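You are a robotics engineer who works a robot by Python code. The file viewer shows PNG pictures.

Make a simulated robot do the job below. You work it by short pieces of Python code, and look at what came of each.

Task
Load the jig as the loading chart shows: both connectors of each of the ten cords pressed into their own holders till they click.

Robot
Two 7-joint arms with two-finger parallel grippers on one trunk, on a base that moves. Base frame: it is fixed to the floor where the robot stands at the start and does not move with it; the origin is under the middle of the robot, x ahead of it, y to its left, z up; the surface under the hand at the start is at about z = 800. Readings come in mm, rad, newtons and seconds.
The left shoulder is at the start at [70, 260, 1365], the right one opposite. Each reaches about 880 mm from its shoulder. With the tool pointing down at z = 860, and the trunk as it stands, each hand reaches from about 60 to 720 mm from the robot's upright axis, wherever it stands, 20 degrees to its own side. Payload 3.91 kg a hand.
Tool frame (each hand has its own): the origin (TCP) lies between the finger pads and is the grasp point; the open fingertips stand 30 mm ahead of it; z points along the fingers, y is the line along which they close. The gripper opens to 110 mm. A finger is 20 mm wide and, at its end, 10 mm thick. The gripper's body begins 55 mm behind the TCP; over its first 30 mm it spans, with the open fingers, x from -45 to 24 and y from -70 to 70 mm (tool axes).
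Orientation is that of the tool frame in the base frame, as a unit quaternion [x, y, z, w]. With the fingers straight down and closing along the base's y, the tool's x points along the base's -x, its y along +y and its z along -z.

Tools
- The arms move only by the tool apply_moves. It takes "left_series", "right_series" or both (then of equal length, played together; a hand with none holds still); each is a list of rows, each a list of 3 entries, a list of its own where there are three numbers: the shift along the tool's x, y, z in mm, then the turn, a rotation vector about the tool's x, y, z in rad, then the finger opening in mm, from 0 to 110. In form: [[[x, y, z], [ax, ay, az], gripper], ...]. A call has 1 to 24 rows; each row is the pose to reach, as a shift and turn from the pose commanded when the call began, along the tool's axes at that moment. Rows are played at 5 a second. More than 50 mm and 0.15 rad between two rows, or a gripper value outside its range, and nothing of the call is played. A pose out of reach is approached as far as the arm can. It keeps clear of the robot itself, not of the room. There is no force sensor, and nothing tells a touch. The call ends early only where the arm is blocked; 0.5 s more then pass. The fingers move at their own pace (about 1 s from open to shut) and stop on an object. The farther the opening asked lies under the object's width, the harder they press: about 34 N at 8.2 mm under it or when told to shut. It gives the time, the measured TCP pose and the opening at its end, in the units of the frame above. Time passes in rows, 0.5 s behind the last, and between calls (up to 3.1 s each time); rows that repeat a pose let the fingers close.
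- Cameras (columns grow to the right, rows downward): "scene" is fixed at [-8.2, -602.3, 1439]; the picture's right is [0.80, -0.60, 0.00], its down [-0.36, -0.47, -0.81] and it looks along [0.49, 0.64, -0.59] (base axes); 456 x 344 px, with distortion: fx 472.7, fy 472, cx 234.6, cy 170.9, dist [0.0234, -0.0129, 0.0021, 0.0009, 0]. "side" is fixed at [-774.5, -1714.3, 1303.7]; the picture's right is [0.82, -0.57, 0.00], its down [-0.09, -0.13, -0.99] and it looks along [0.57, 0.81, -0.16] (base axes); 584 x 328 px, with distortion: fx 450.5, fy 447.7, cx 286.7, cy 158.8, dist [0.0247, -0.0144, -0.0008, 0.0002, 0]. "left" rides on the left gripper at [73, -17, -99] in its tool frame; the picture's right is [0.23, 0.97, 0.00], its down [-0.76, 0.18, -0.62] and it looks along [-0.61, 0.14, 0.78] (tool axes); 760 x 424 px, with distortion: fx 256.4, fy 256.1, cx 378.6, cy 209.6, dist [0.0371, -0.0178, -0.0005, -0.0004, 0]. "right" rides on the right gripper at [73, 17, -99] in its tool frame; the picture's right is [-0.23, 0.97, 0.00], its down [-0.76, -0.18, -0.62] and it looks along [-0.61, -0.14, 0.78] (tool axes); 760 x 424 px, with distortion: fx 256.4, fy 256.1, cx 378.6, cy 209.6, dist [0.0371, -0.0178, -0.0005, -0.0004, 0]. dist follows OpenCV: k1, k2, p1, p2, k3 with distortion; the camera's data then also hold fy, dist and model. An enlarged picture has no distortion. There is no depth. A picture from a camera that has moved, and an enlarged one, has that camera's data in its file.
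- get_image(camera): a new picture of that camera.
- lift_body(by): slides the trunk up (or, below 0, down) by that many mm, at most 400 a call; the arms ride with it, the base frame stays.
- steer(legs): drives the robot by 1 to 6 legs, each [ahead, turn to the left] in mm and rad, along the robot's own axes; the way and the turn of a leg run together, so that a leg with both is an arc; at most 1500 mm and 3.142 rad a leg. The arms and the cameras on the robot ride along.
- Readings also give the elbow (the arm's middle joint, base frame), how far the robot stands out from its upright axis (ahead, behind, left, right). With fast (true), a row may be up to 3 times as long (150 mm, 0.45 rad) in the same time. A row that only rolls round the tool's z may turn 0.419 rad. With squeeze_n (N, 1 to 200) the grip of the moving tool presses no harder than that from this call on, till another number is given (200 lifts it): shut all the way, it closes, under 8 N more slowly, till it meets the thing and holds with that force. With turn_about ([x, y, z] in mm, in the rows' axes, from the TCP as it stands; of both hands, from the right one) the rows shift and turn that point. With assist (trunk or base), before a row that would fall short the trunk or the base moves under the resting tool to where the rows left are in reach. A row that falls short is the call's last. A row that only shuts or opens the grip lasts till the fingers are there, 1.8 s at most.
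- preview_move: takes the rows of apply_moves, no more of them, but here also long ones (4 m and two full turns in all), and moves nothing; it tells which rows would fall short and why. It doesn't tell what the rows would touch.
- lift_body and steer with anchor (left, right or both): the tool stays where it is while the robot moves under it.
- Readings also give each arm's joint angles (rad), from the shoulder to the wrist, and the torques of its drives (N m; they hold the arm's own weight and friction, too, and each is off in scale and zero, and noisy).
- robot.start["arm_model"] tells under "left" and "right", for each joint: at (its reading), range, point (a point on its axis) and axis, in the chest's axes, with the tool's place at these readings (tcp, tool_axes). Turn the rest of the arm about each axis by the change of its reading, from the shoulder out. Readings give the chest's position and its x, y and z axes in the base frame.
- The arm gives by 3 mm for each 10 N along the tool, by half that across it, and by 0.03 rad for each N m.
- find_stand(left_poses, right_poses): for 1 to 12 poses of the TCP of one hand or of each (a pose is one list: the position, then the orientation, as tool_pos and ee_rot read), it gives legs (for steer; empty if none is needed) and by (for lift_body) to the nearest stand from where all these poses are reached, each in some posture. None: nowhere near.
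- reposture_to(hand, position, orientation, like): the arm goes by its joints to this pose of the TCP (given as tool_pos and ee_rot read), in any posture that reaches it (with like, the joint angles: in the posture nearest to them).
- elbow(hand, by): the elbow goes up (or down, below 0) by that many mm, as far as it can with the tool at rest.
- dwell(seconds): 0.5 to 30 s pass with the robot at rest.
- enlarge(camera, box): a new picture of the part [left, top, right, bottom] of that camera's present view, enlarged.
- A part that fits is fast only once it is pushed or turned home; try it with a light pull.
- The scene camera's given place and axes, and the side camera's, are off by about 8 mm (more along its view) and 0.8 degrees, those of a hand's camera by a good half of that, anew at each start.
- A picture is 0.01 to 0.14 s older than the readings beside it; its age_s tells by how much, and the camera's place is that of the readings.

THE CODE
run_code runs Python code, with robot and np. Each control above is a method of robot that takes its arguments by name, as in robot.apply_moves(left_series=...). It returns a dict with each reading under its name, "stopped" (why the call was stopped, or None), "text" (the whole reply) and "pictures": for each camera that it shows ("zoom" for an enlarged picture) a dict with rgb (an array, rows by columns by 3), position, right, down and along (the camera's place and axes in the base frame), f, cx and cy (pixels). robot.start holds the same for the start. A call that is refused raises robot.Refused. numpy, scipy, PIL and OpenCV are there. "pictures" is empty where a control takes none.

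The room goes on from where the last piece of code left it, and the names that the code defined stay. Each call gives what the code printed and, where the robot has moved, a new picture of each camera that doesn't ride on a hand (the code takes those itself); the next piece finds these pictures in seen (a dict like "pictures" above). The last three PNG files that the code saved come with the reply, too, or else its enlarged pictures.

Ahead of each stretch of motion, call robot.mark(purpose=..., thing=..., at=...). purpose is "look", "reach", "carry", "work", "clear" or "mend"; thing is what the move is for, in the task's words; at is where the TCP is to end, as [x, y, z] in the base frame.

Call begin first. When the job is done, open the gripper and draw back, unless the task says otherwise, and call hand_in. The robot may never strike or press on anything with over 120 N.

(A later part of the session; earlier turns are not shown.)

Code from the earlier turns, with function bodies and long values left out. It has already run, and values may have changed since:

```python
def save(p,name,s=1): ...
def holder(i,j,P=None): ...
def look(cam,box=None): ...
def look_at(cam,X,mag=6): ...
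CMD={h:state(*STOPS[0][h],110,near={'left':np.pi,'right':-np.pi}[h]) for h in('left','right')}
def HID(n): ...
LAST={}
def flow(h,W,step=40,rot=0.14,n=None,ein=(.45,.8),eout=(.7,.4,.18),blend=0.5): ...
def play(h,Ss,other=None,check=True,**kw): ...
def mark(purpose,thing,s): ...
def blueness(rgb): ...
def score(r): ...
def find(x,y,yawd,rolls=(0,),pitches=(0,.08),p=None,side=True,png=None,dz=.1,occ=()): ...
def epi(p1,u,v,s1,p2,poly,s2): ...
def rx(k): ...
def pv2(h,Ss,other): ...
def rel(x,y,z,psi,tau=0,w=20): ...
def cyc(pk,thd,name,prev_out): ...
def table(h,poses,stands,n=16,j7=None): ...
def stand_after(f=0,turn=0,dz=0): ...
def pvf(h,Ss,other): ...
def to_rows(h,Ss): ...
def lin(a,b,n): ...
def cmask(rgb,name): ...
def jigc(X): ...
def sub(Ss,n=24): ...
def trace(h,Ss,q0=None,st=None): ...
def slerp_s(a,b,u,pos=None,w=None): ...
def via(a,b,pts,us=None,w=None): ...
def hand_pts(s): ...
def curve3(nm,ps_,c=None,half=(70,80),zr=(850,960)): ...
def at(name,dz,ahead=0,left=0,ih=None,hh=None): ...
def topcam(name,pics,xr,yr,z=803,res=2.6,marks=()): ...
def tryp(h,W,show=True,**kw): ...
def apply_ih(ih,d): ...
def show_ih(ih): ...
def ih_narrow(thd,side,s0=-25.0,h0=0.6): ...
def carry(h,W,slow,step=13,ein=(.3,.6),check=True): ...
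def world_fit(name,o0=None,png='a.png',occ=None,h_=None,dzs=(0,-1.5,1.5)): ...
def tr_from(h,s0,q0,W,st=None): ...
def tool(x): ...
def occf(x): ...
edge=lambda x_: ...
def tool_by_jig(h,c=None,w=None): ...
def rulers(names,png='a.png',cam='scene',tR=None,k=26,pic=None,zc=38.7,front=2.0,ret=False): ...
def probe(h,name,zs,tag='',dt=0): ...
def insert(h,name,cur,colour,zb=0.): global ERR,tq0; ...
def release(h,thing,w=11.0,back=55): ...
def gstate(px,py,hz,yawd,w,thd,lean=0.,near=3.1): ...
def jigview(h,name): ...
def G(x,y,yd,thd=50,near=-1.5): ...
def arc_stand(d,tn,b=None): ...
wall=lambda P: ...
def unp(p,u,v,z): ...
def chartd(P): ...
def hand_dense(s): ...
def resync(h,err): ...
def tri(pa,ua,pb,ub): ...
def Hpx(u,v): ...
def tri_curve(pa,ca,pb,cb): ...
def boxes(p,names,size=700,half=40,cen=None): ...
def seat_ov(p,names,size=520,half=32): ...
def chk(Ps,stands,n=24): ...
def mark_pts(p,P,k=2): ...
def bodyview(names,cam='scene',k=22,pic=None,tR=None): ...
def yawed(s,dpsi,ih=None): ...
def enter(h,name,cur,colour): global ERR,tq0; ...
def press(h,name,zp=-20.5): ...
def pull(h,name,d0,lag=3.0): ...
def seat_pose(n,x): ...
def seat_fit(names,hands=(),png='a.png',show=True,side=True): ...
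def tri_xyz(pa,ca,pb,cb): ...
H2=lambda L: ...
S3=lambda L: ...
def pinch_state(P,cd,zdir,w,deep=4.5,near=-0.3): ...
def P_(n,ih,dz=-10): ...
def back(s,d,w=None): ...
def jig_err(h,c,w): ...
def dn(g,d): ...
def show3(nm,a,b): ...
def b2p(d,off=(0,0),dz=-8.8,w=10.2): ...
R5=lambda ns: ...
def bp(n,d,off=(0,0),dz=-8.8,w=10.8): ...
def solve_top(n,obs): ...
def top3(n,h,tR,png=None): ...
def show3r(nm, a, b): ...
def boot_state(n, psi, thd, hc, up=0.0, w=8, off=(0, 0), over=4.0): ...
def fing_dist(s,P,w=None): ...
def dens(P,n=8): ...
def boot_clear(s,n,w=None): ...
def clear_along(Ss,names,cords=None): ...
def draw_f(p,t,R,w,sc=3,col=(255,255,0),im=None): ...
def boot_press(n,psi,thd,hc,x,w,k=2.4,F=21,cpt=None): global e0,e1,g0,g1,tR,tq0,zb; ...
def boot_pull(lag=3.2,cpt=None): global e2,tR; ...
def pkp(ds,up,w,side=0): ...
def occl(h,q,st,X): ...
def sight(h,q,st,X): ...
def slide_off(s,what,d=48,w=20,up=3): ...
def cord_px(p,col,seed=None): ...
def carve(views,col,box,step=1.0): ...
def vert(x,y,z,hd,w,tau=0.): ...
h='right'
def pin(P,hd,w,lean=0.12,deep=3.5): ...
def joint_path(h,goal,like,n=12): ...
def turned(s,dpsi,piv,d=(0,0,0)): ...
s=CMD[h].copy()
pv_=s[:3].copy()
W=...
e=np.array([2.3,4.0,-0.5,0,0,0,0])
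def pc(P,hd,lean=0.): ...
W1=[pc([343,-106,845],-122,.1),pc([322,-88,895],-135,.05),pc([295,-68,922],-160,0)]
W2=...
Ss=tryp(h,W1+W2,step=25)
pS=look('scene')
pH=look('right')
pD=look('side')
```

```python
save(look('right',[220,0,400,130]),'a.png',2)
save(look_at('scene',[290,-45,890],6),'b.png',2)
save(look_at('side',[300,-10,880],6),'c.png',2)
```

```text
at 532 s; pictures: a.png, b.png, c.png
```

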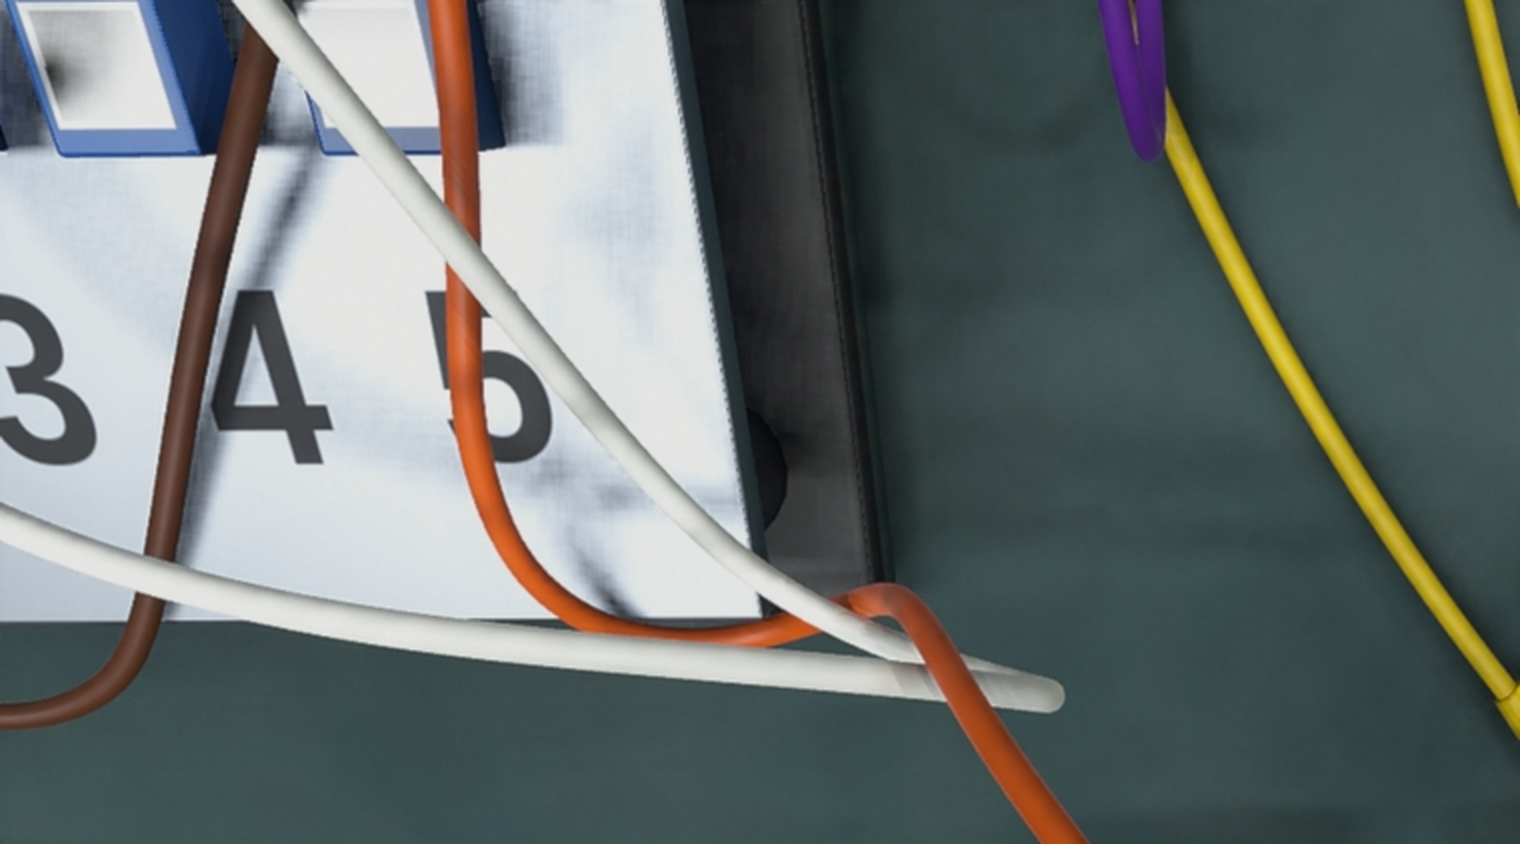

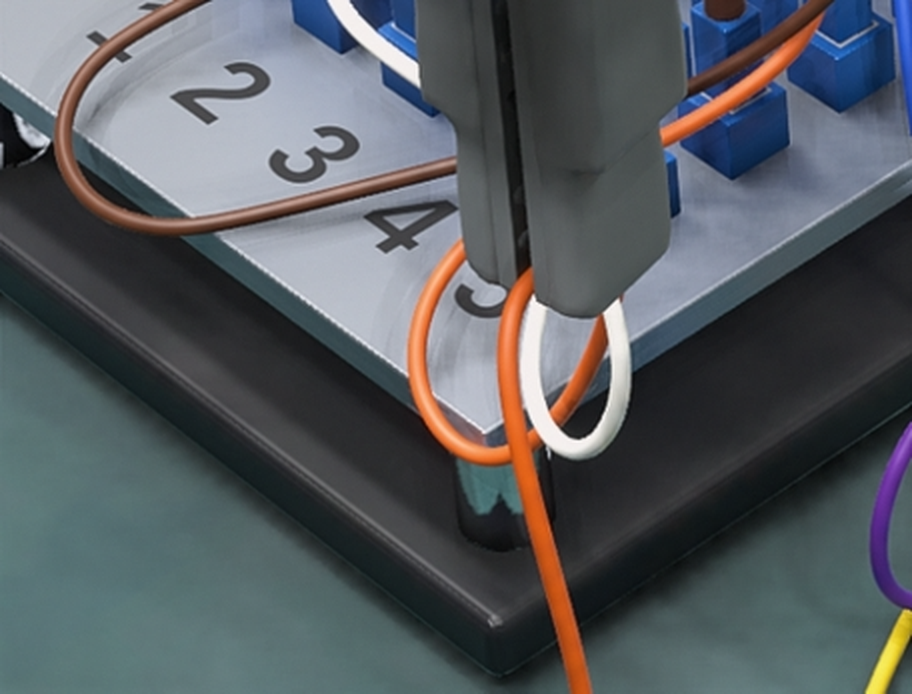

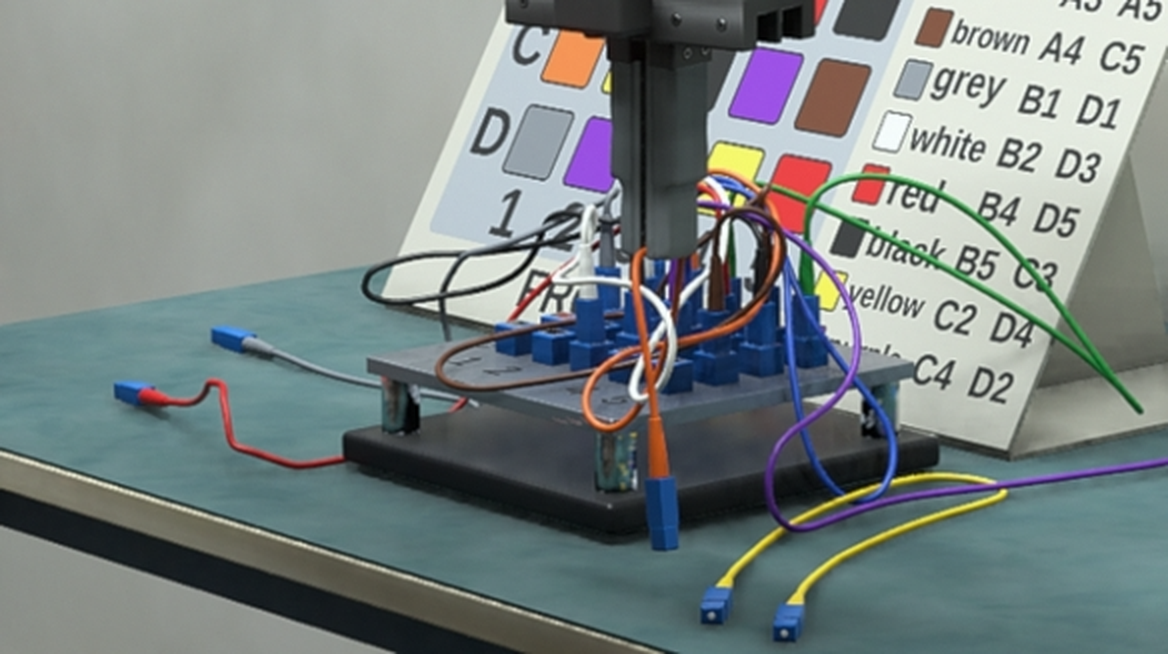

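```python
pZ=look('right',[220,0,400,130]);pS6=look_at('scene',[290,-45,890],6);pD6=look_at('side',[300,-10,880],6)
print(pZ['rgb'].shape,pS6['rgb'].shape,pD6['rgb'].shape)
print('white tip',tri(pZ,(1055/2,697/2),pS6,(578/2,448/2)),tri(pD6,(638/2,400/2),pS6,(578/2,448/2)))
print('orange low',tri(pZ,(690/2,635/2),pS6,(490/2,455/2)),tri(pD6,(603/2,428/2),pS6,(490/2,455/2)))
print('nose',tri(pD6,(664/2,548/2),pS,(605/3,820/3)))
for n in ['D5','C5','D1','C1','C2','D2','D4']: print(n,holder(*HID(n)))
print(np.round(W2,2))
print(LAST['text'][:1500])
```

```text
(422, 760, 3) (347, 456, 3) (327, 584, 3)
white tip [304.87 -52.97 865.99] [306.26 -40.73 857.07]
orange low [303.72 -14.55 840.52] [302.81 -20.15 842.68]
nose [ 274.67 -102.71  816.68]
D5 [350.66   9.88 858.61]
C5 [374.46  12.98 858.61]
D1 [338.26 105.08 858.61]
C1 [362.06 108.18 858.61]
C2 [365.16  84.38 858.61]
D2 [341.36  81.28 858.61]
D4 [347.56  33.68 858.61]
[[252.7  -24.   923.2   -0.44   0.     0.     0.7 ]
 [241.88  41.05 903.21  -1.31  -0.     0.08   0.7 ]
 [243.97  77.94 863.22  -1.78  -0.     0.12   0.7 ]
 [243.96  81.93 813.22  -1.83   0.     0.12   0.7 ]
 [240.97  30.95 803.22  -1.75   0.     0.12   0.7 ]]
time_s: 531.7
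left_tool_pos: [149.3, 327.8, 1030.2]
left_ee_rot: [0.789, -0.538, 0.245, 0.165]
left_gripper_width: 20.3
left_joint angles: [1.021, 0.822, -1.161, 1.805, -1.222, 0.073, -2.393]
left_joint torques: [23.2, 5.56, 8.77, 5.03, 1.14, 0.24, -0.11]
left_elbow: [-133.9, 529.5, 1249.6]
right_tool_pos: [294.3, -68.6, 951.0]
right_ee_rot: [0.985, 0.173, 0.001, -0.003]
right_gripper_width: 1.2
right_joint angles: [1.342, 0.545, -1.895, 1.963, -1.222, -0.351, -0.045]
right_joint torques: [19.7, 2.65, 8.09, 3.18, 0.06, 0.08, 0.02]
right_elbow: [381.2, -270.9, 1298.6]
right joints allow a turn about the tool's z of: [2.967, -2.967]
trunk travel left (down, up): [-894.0, 46.0]
robot x, y, heading: [-173.3, -75.2, 0.482]
stands out: [538.0, 284.0, 598.0, 503.0]
chest position: [-171.5, -75.4, 1383.8]
chest axes: [[0.8854, 0.4648, -0.0003], [-0.4648, 0.8854, -0.0004], [0.0001, 0.0005, 1.0]]
at 532 s; pictures: 4283_zoom.png, 4285_zoom.png, 4287_zoom.png
```

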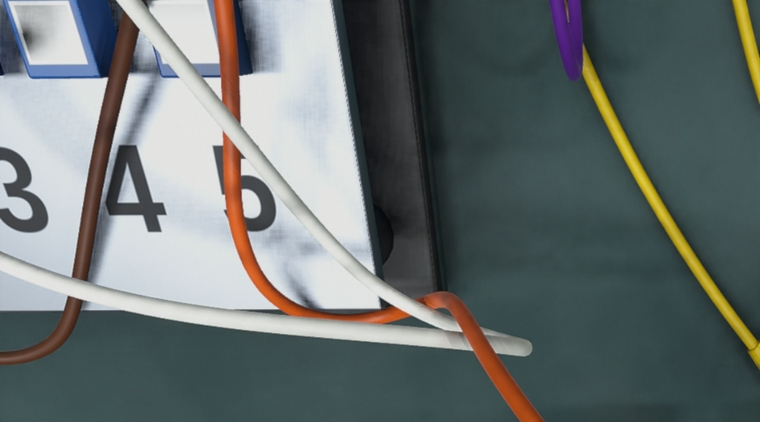

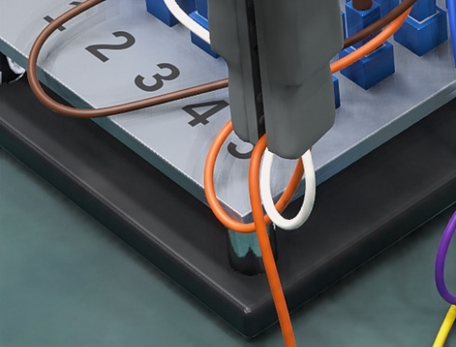

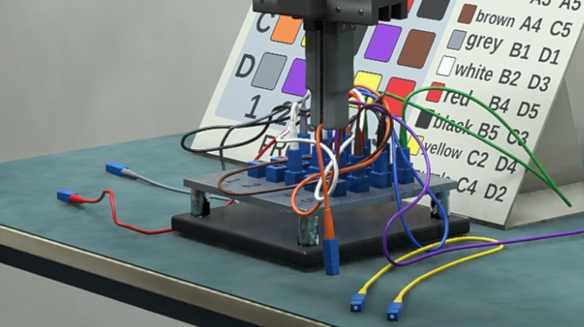

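```python
e=np.array([2.3,4,-0.5,0,0,0,0.])
h='right'
Wa=[pc((297,-105,945),-158),pc((288,-118,985),-160)]
Ss=tryp(h,Wa)
Wb=[pc((250,-70,1000),-185),pc((232,10,990),-225),pc((238,85,945),-262),pc((243,108,915),-275)]
print(np.round(Wb,2))
Sb=tryp(h,Wa+Wb)
```

```text
5 ok q3 max -1.88 j5 min -1.31 j6 min -0.35 j2 min 0.58 end [ 1.47  0.69 -1.88  2.22 -1.31 -0.29  0.07]
[[247.7  -74.   998.2   -0.09   0.     0.     0.7 ]
 [229.7    6.   988.2   -0.79   0.     0.     0.7 ]
 [235.7   81.   943.2   -1.43   0.     0.     0.7 ]
 [240.7  104.   913.2   -1.66   0.     0.     0.7 ]]
19 ok q3 max -1.80 j5 min -1.37 j6 min -0.35 j2 min 0.07 end [ 1.29  0.07 -1.8   1.54 -1.32 -0.27  2.04]
at 532 s; pictures: scene, side
```

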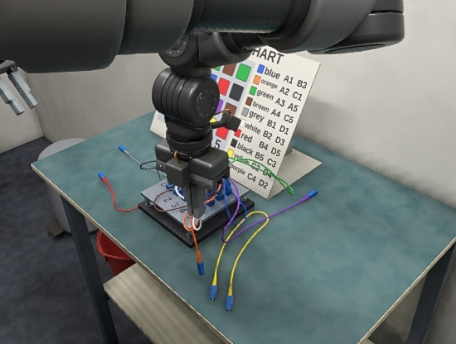

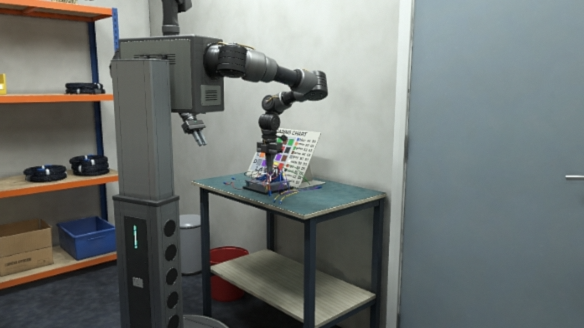

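```python
mark('carry','orange cord clear of the white loop',Wa[-1])
play(h,Ss)
pS=look('scene');pH=look('right')
save(pH,'a.png',2);save(look_at('scene',[300,-50,900],3),'b.png',2);save(look_at('side',[300,-30,900],5),'c.png',2)
```

```text
t=533.9 right tip [ 288.59 -119.92  980.53] err [ 2.89  2.08 -2.67] [-0.0017, 0.0076, 0.0104] w 1.2 q [ 1.52  0.68 -1.96  2.22 -1.24 -0.29  0.07] chest 1382.9
at 534 s; pictures: scene, side, a.png, b.png, c.png
```

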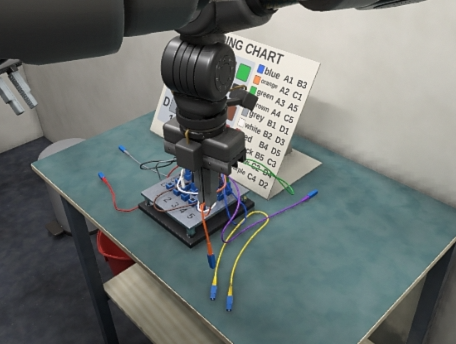

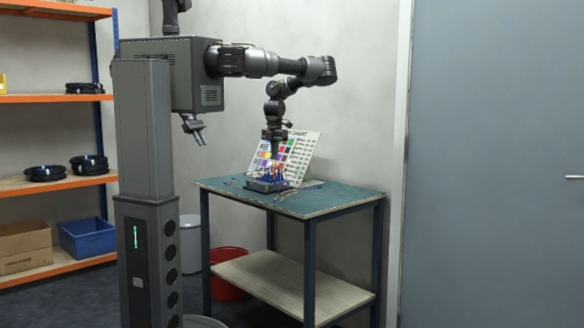

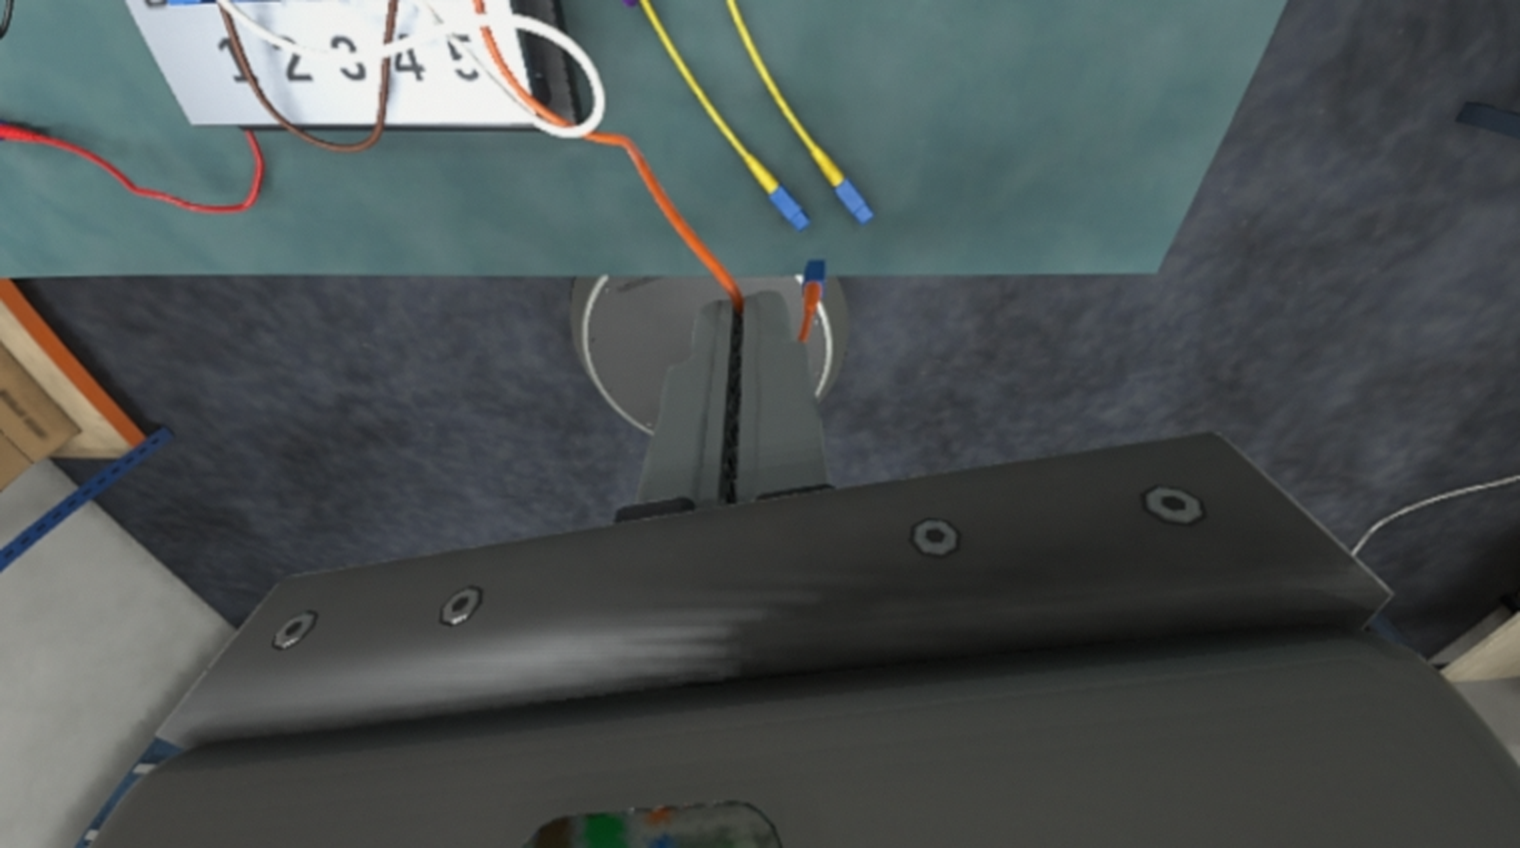

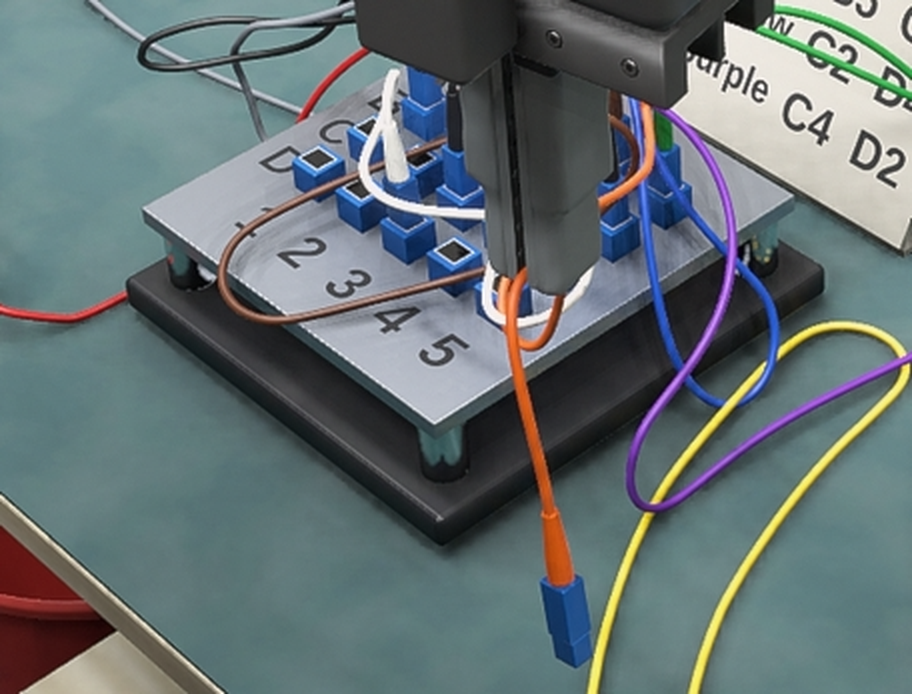

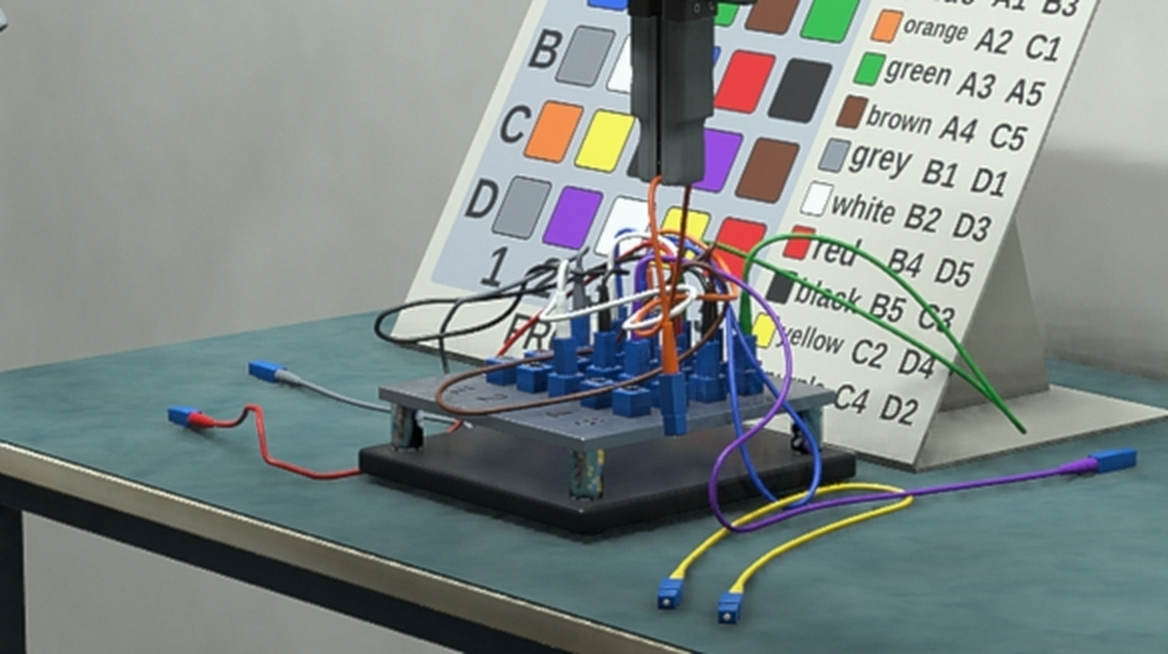

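```python
pZ=look('right',[180,0,380,130]);save(pZ,'a.png',2)
pS6=look_at('scene',[335,-30,905],6);save(pS6,'b.png',2)
pD6=look_at('side',[335,-10,905],6);save(pD6,'c.png',2.5)
```

```text
at 534 s; pictures: a.png, b.png, c.png
```

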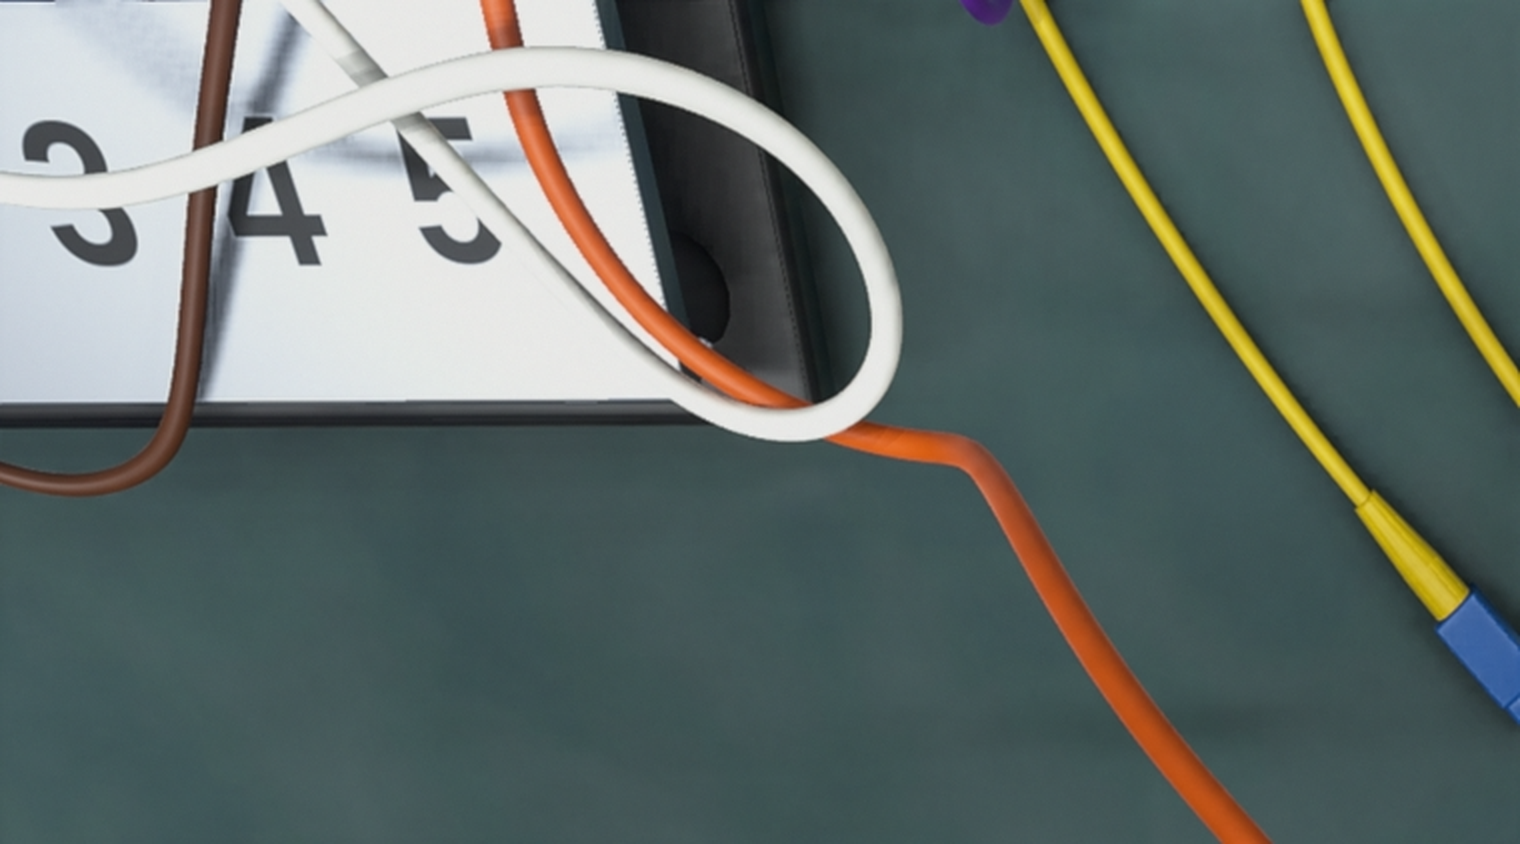

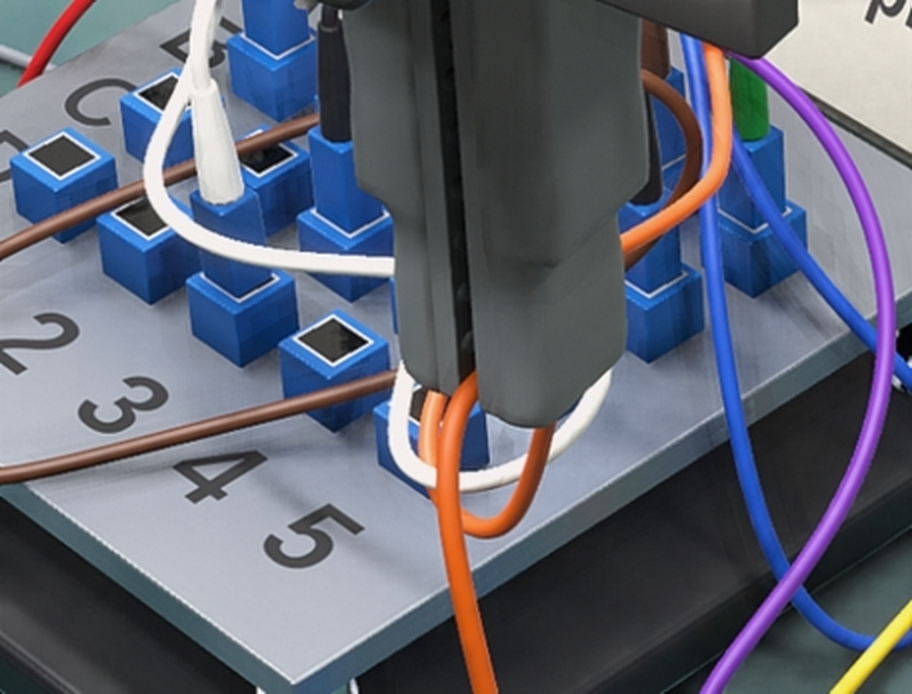

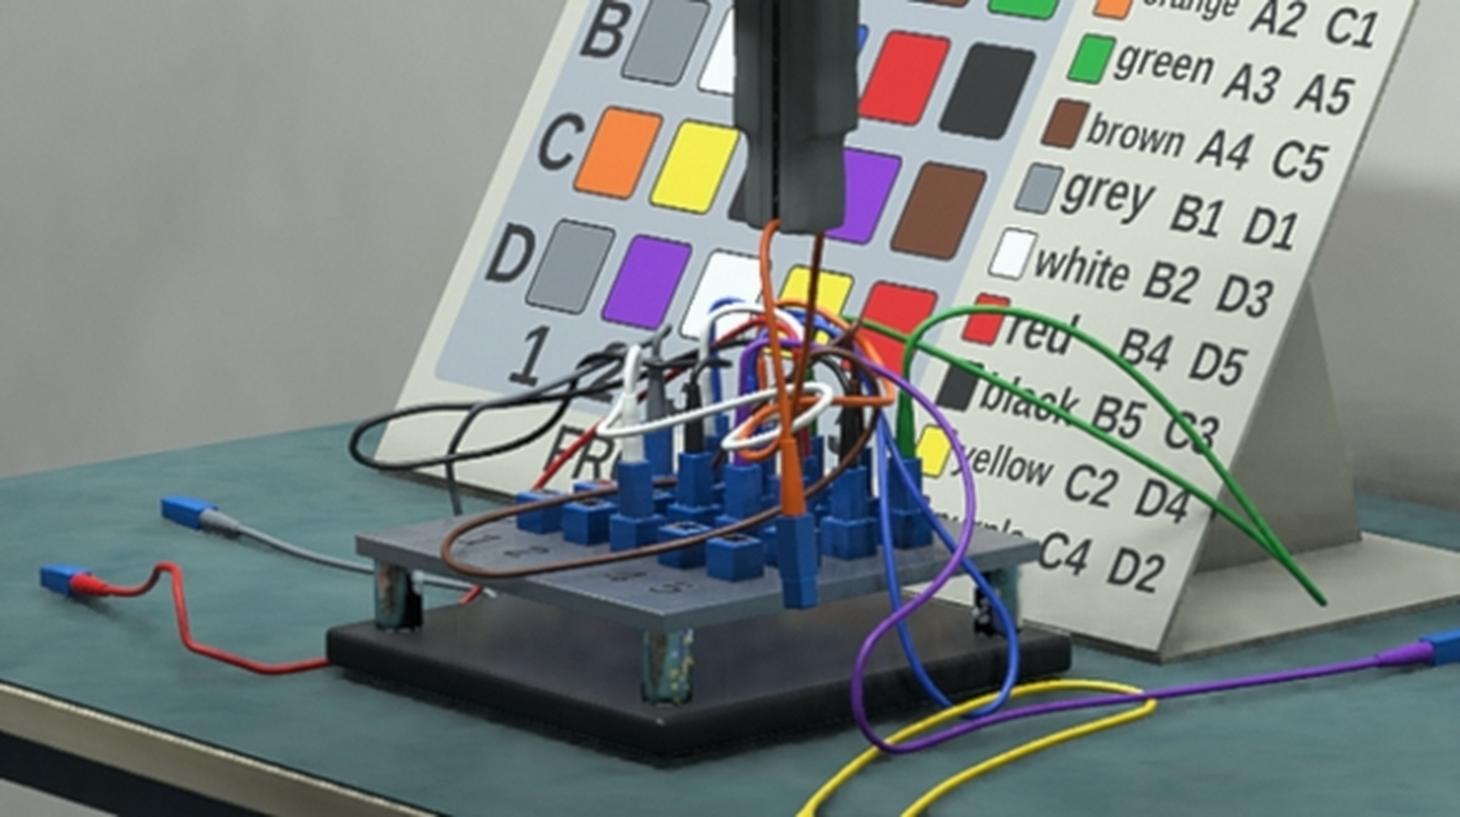

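```python
Wb=[pc((243,-105,952),-180),pc((216,-42,934),-215),pc((220,38,927),-255),pc((240,98,920),-285)]
Sb=tryp(h,Wb)
mark('carry','orange connector to the strip in front of the jig',Wb[-1])
play(h,Sb)
pS=look('scene');pH=look('right')
save(pH,'a.png',2);save(look_at('scene',[280,60,860],3),'b.png',2);save(look_at('side',[280,60,880],5),'c.png',2)
```

```text
19 ok q3 max -1.81 j5 min -1.32 j6 min -0.41 j2 min 0.09 end [ 1.31  0.09 -1.81  1.61 -1.32 -0.27  2.26]
t=538.3 right tip [241.2   97.3  917.33] err [ 3.5   3.3  -0.87] [-0.0022, -0.0084, 0.001] w 1.2 q [ 1.37  0.07 -1.91  1.62 -1.22 -0.22  2.29] chest 1386.0
at 539 s; pictures: scene, side, a.png, b.png, c.png
```

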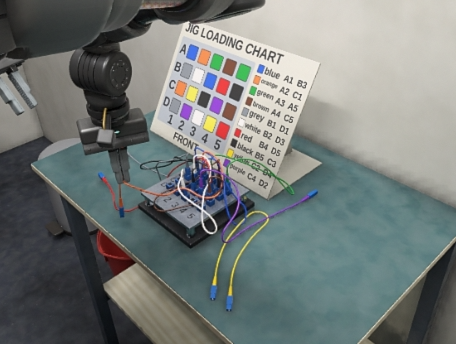

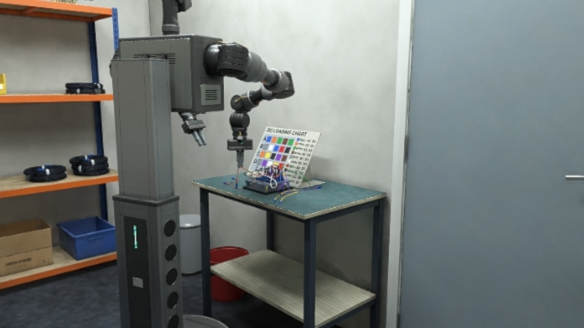

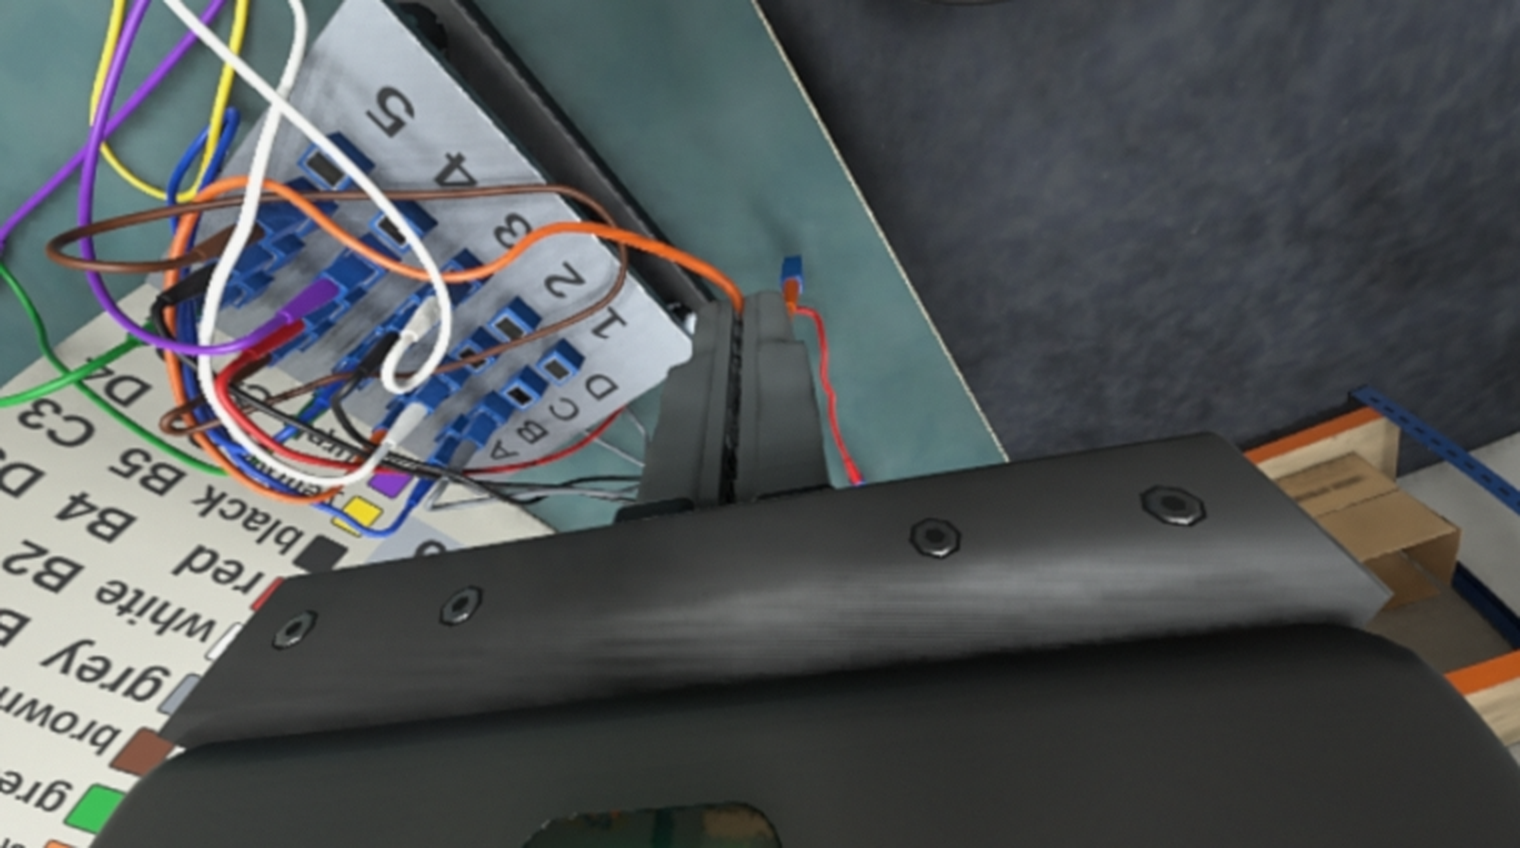

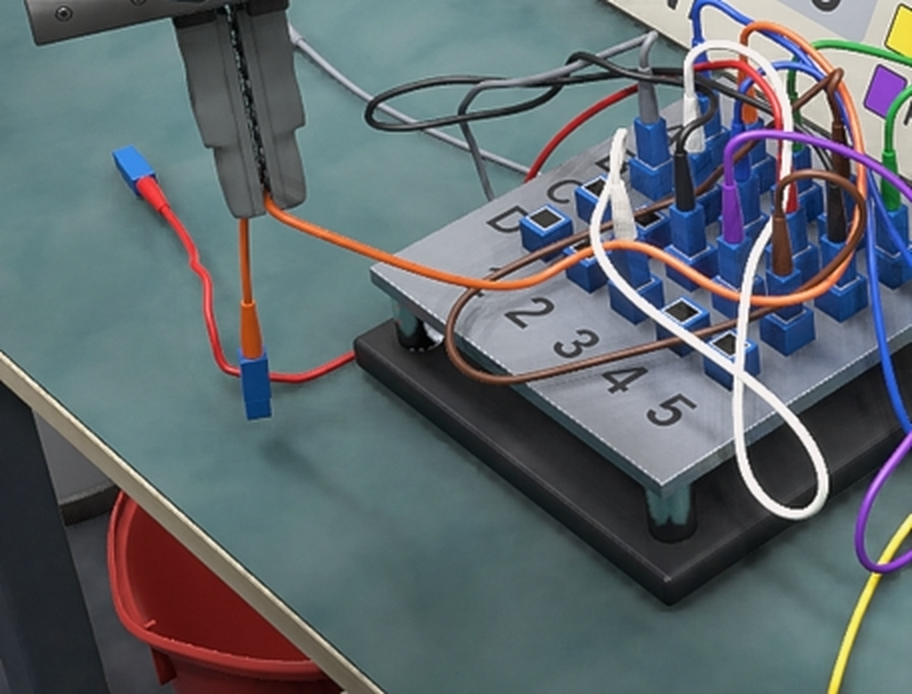

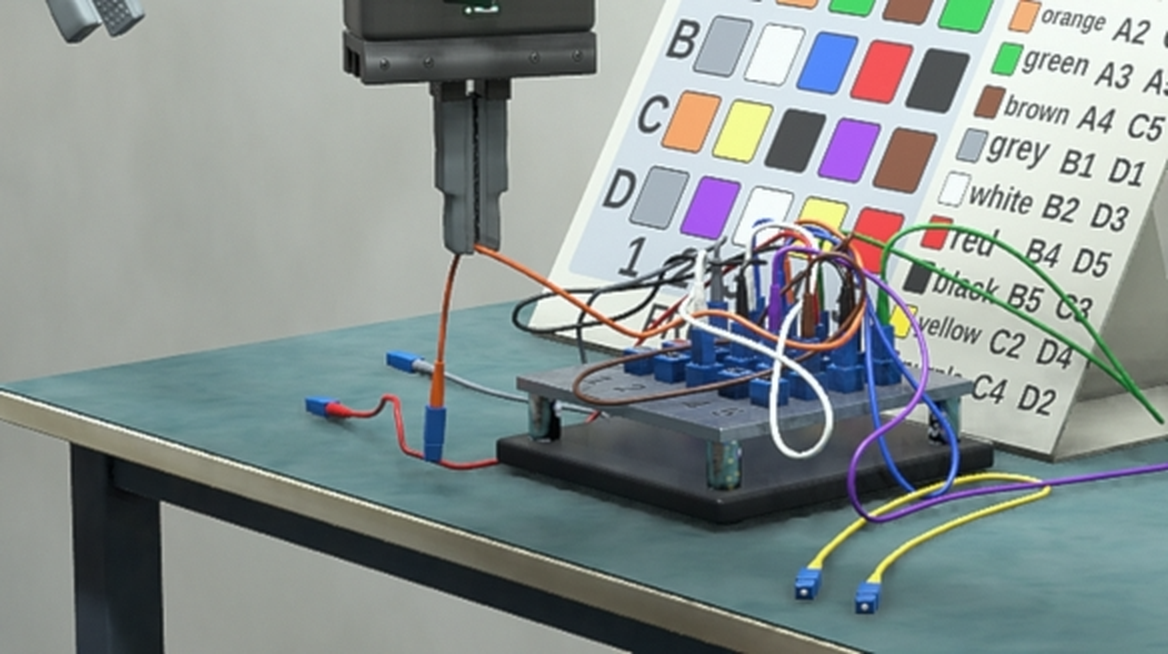

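```python
pS3=look_at('scene',[280,60,860],3);pD5=look_at('side',[280,60,880],5)
N=tri(pS3,(259/2,413/2),pD5,(433/2,459/2));print('nose',N, tri(pS3,(259/2,413/2),pH,(792/2,262/2)))
save(look_at('right',N+[0,0,15],6),'a.png',1.5);save(look_at('scene',N+[0,0,25],6),'b.png',2)
```

```text
nose [233.9  126.7  812.65] [234.61 126.83 812.33]
at 539 s; pictures: a.png, b.png
```

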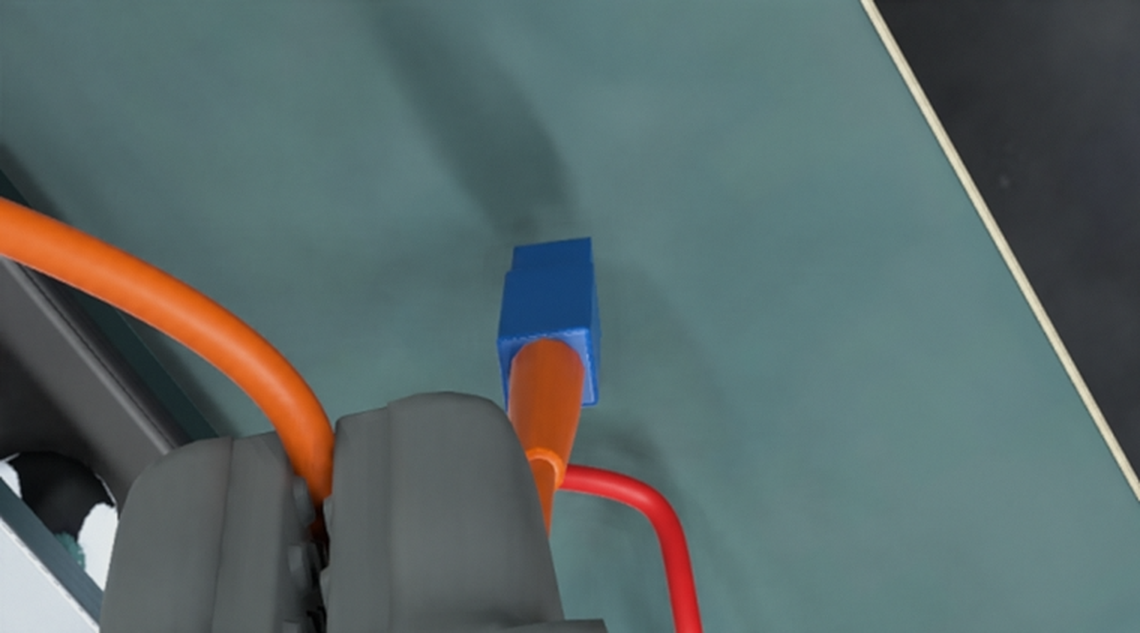

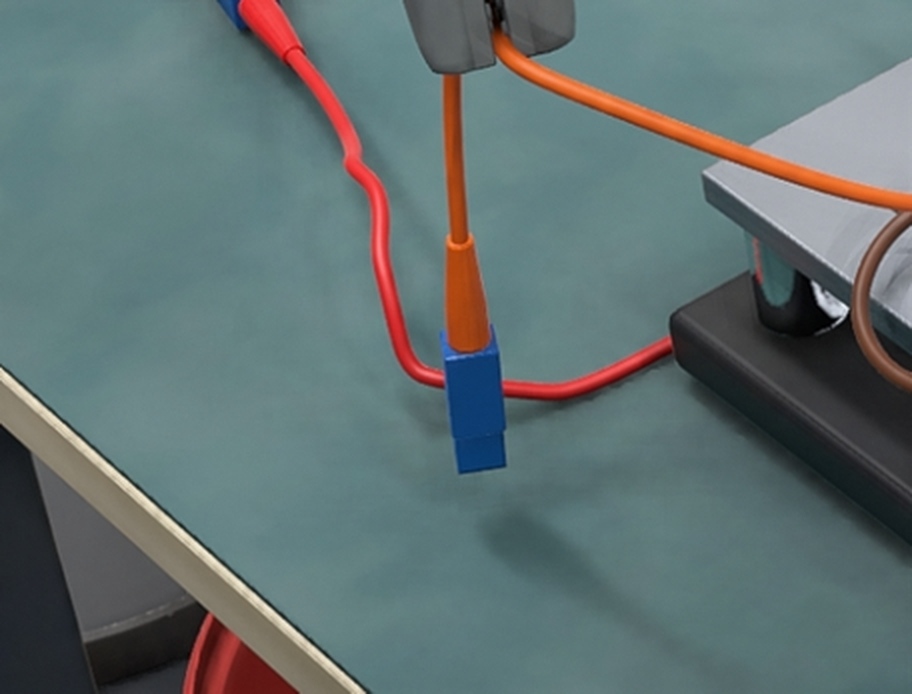

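```python
Wc=[pc((244,88,903),-283,0.03),pc((247,52,884),-280,0.07),pc((250,20,848),-277,0.11),pc((251,6,812),-275,0.12)]
Sc=tryp(h,Wc,step=30)
mark('carry','orange connector laid on the strip',Wc[-1])
play(h,Sc)
pS=look('scene');pH=look('right')
save(pH,'a.png',2);save(look_at('scene',[280,60,840],3),'b.png',2);save(look_at('side',[280,60,850],5),'c.png',2)
```

```text
8 ok q3 max -1.93 j5 min -1.19 j6 min -0.24 j2 min 0.09 end [ 1.19  0.28 -2.04  1.54 -0.95 -0.24  1.81]
t=540.8 right tip [250.03   6.64 811.04] err [1.6  4.62 0.82] [0.0006, -0.0104, -0.0028] w 1.2 q [ 1.19  0.29 -2.04  1.56 -0.95 -0.24  1.81] chest 1383.8
at 541 s; pictures: scene, side, a.png, b.png, c.png
```

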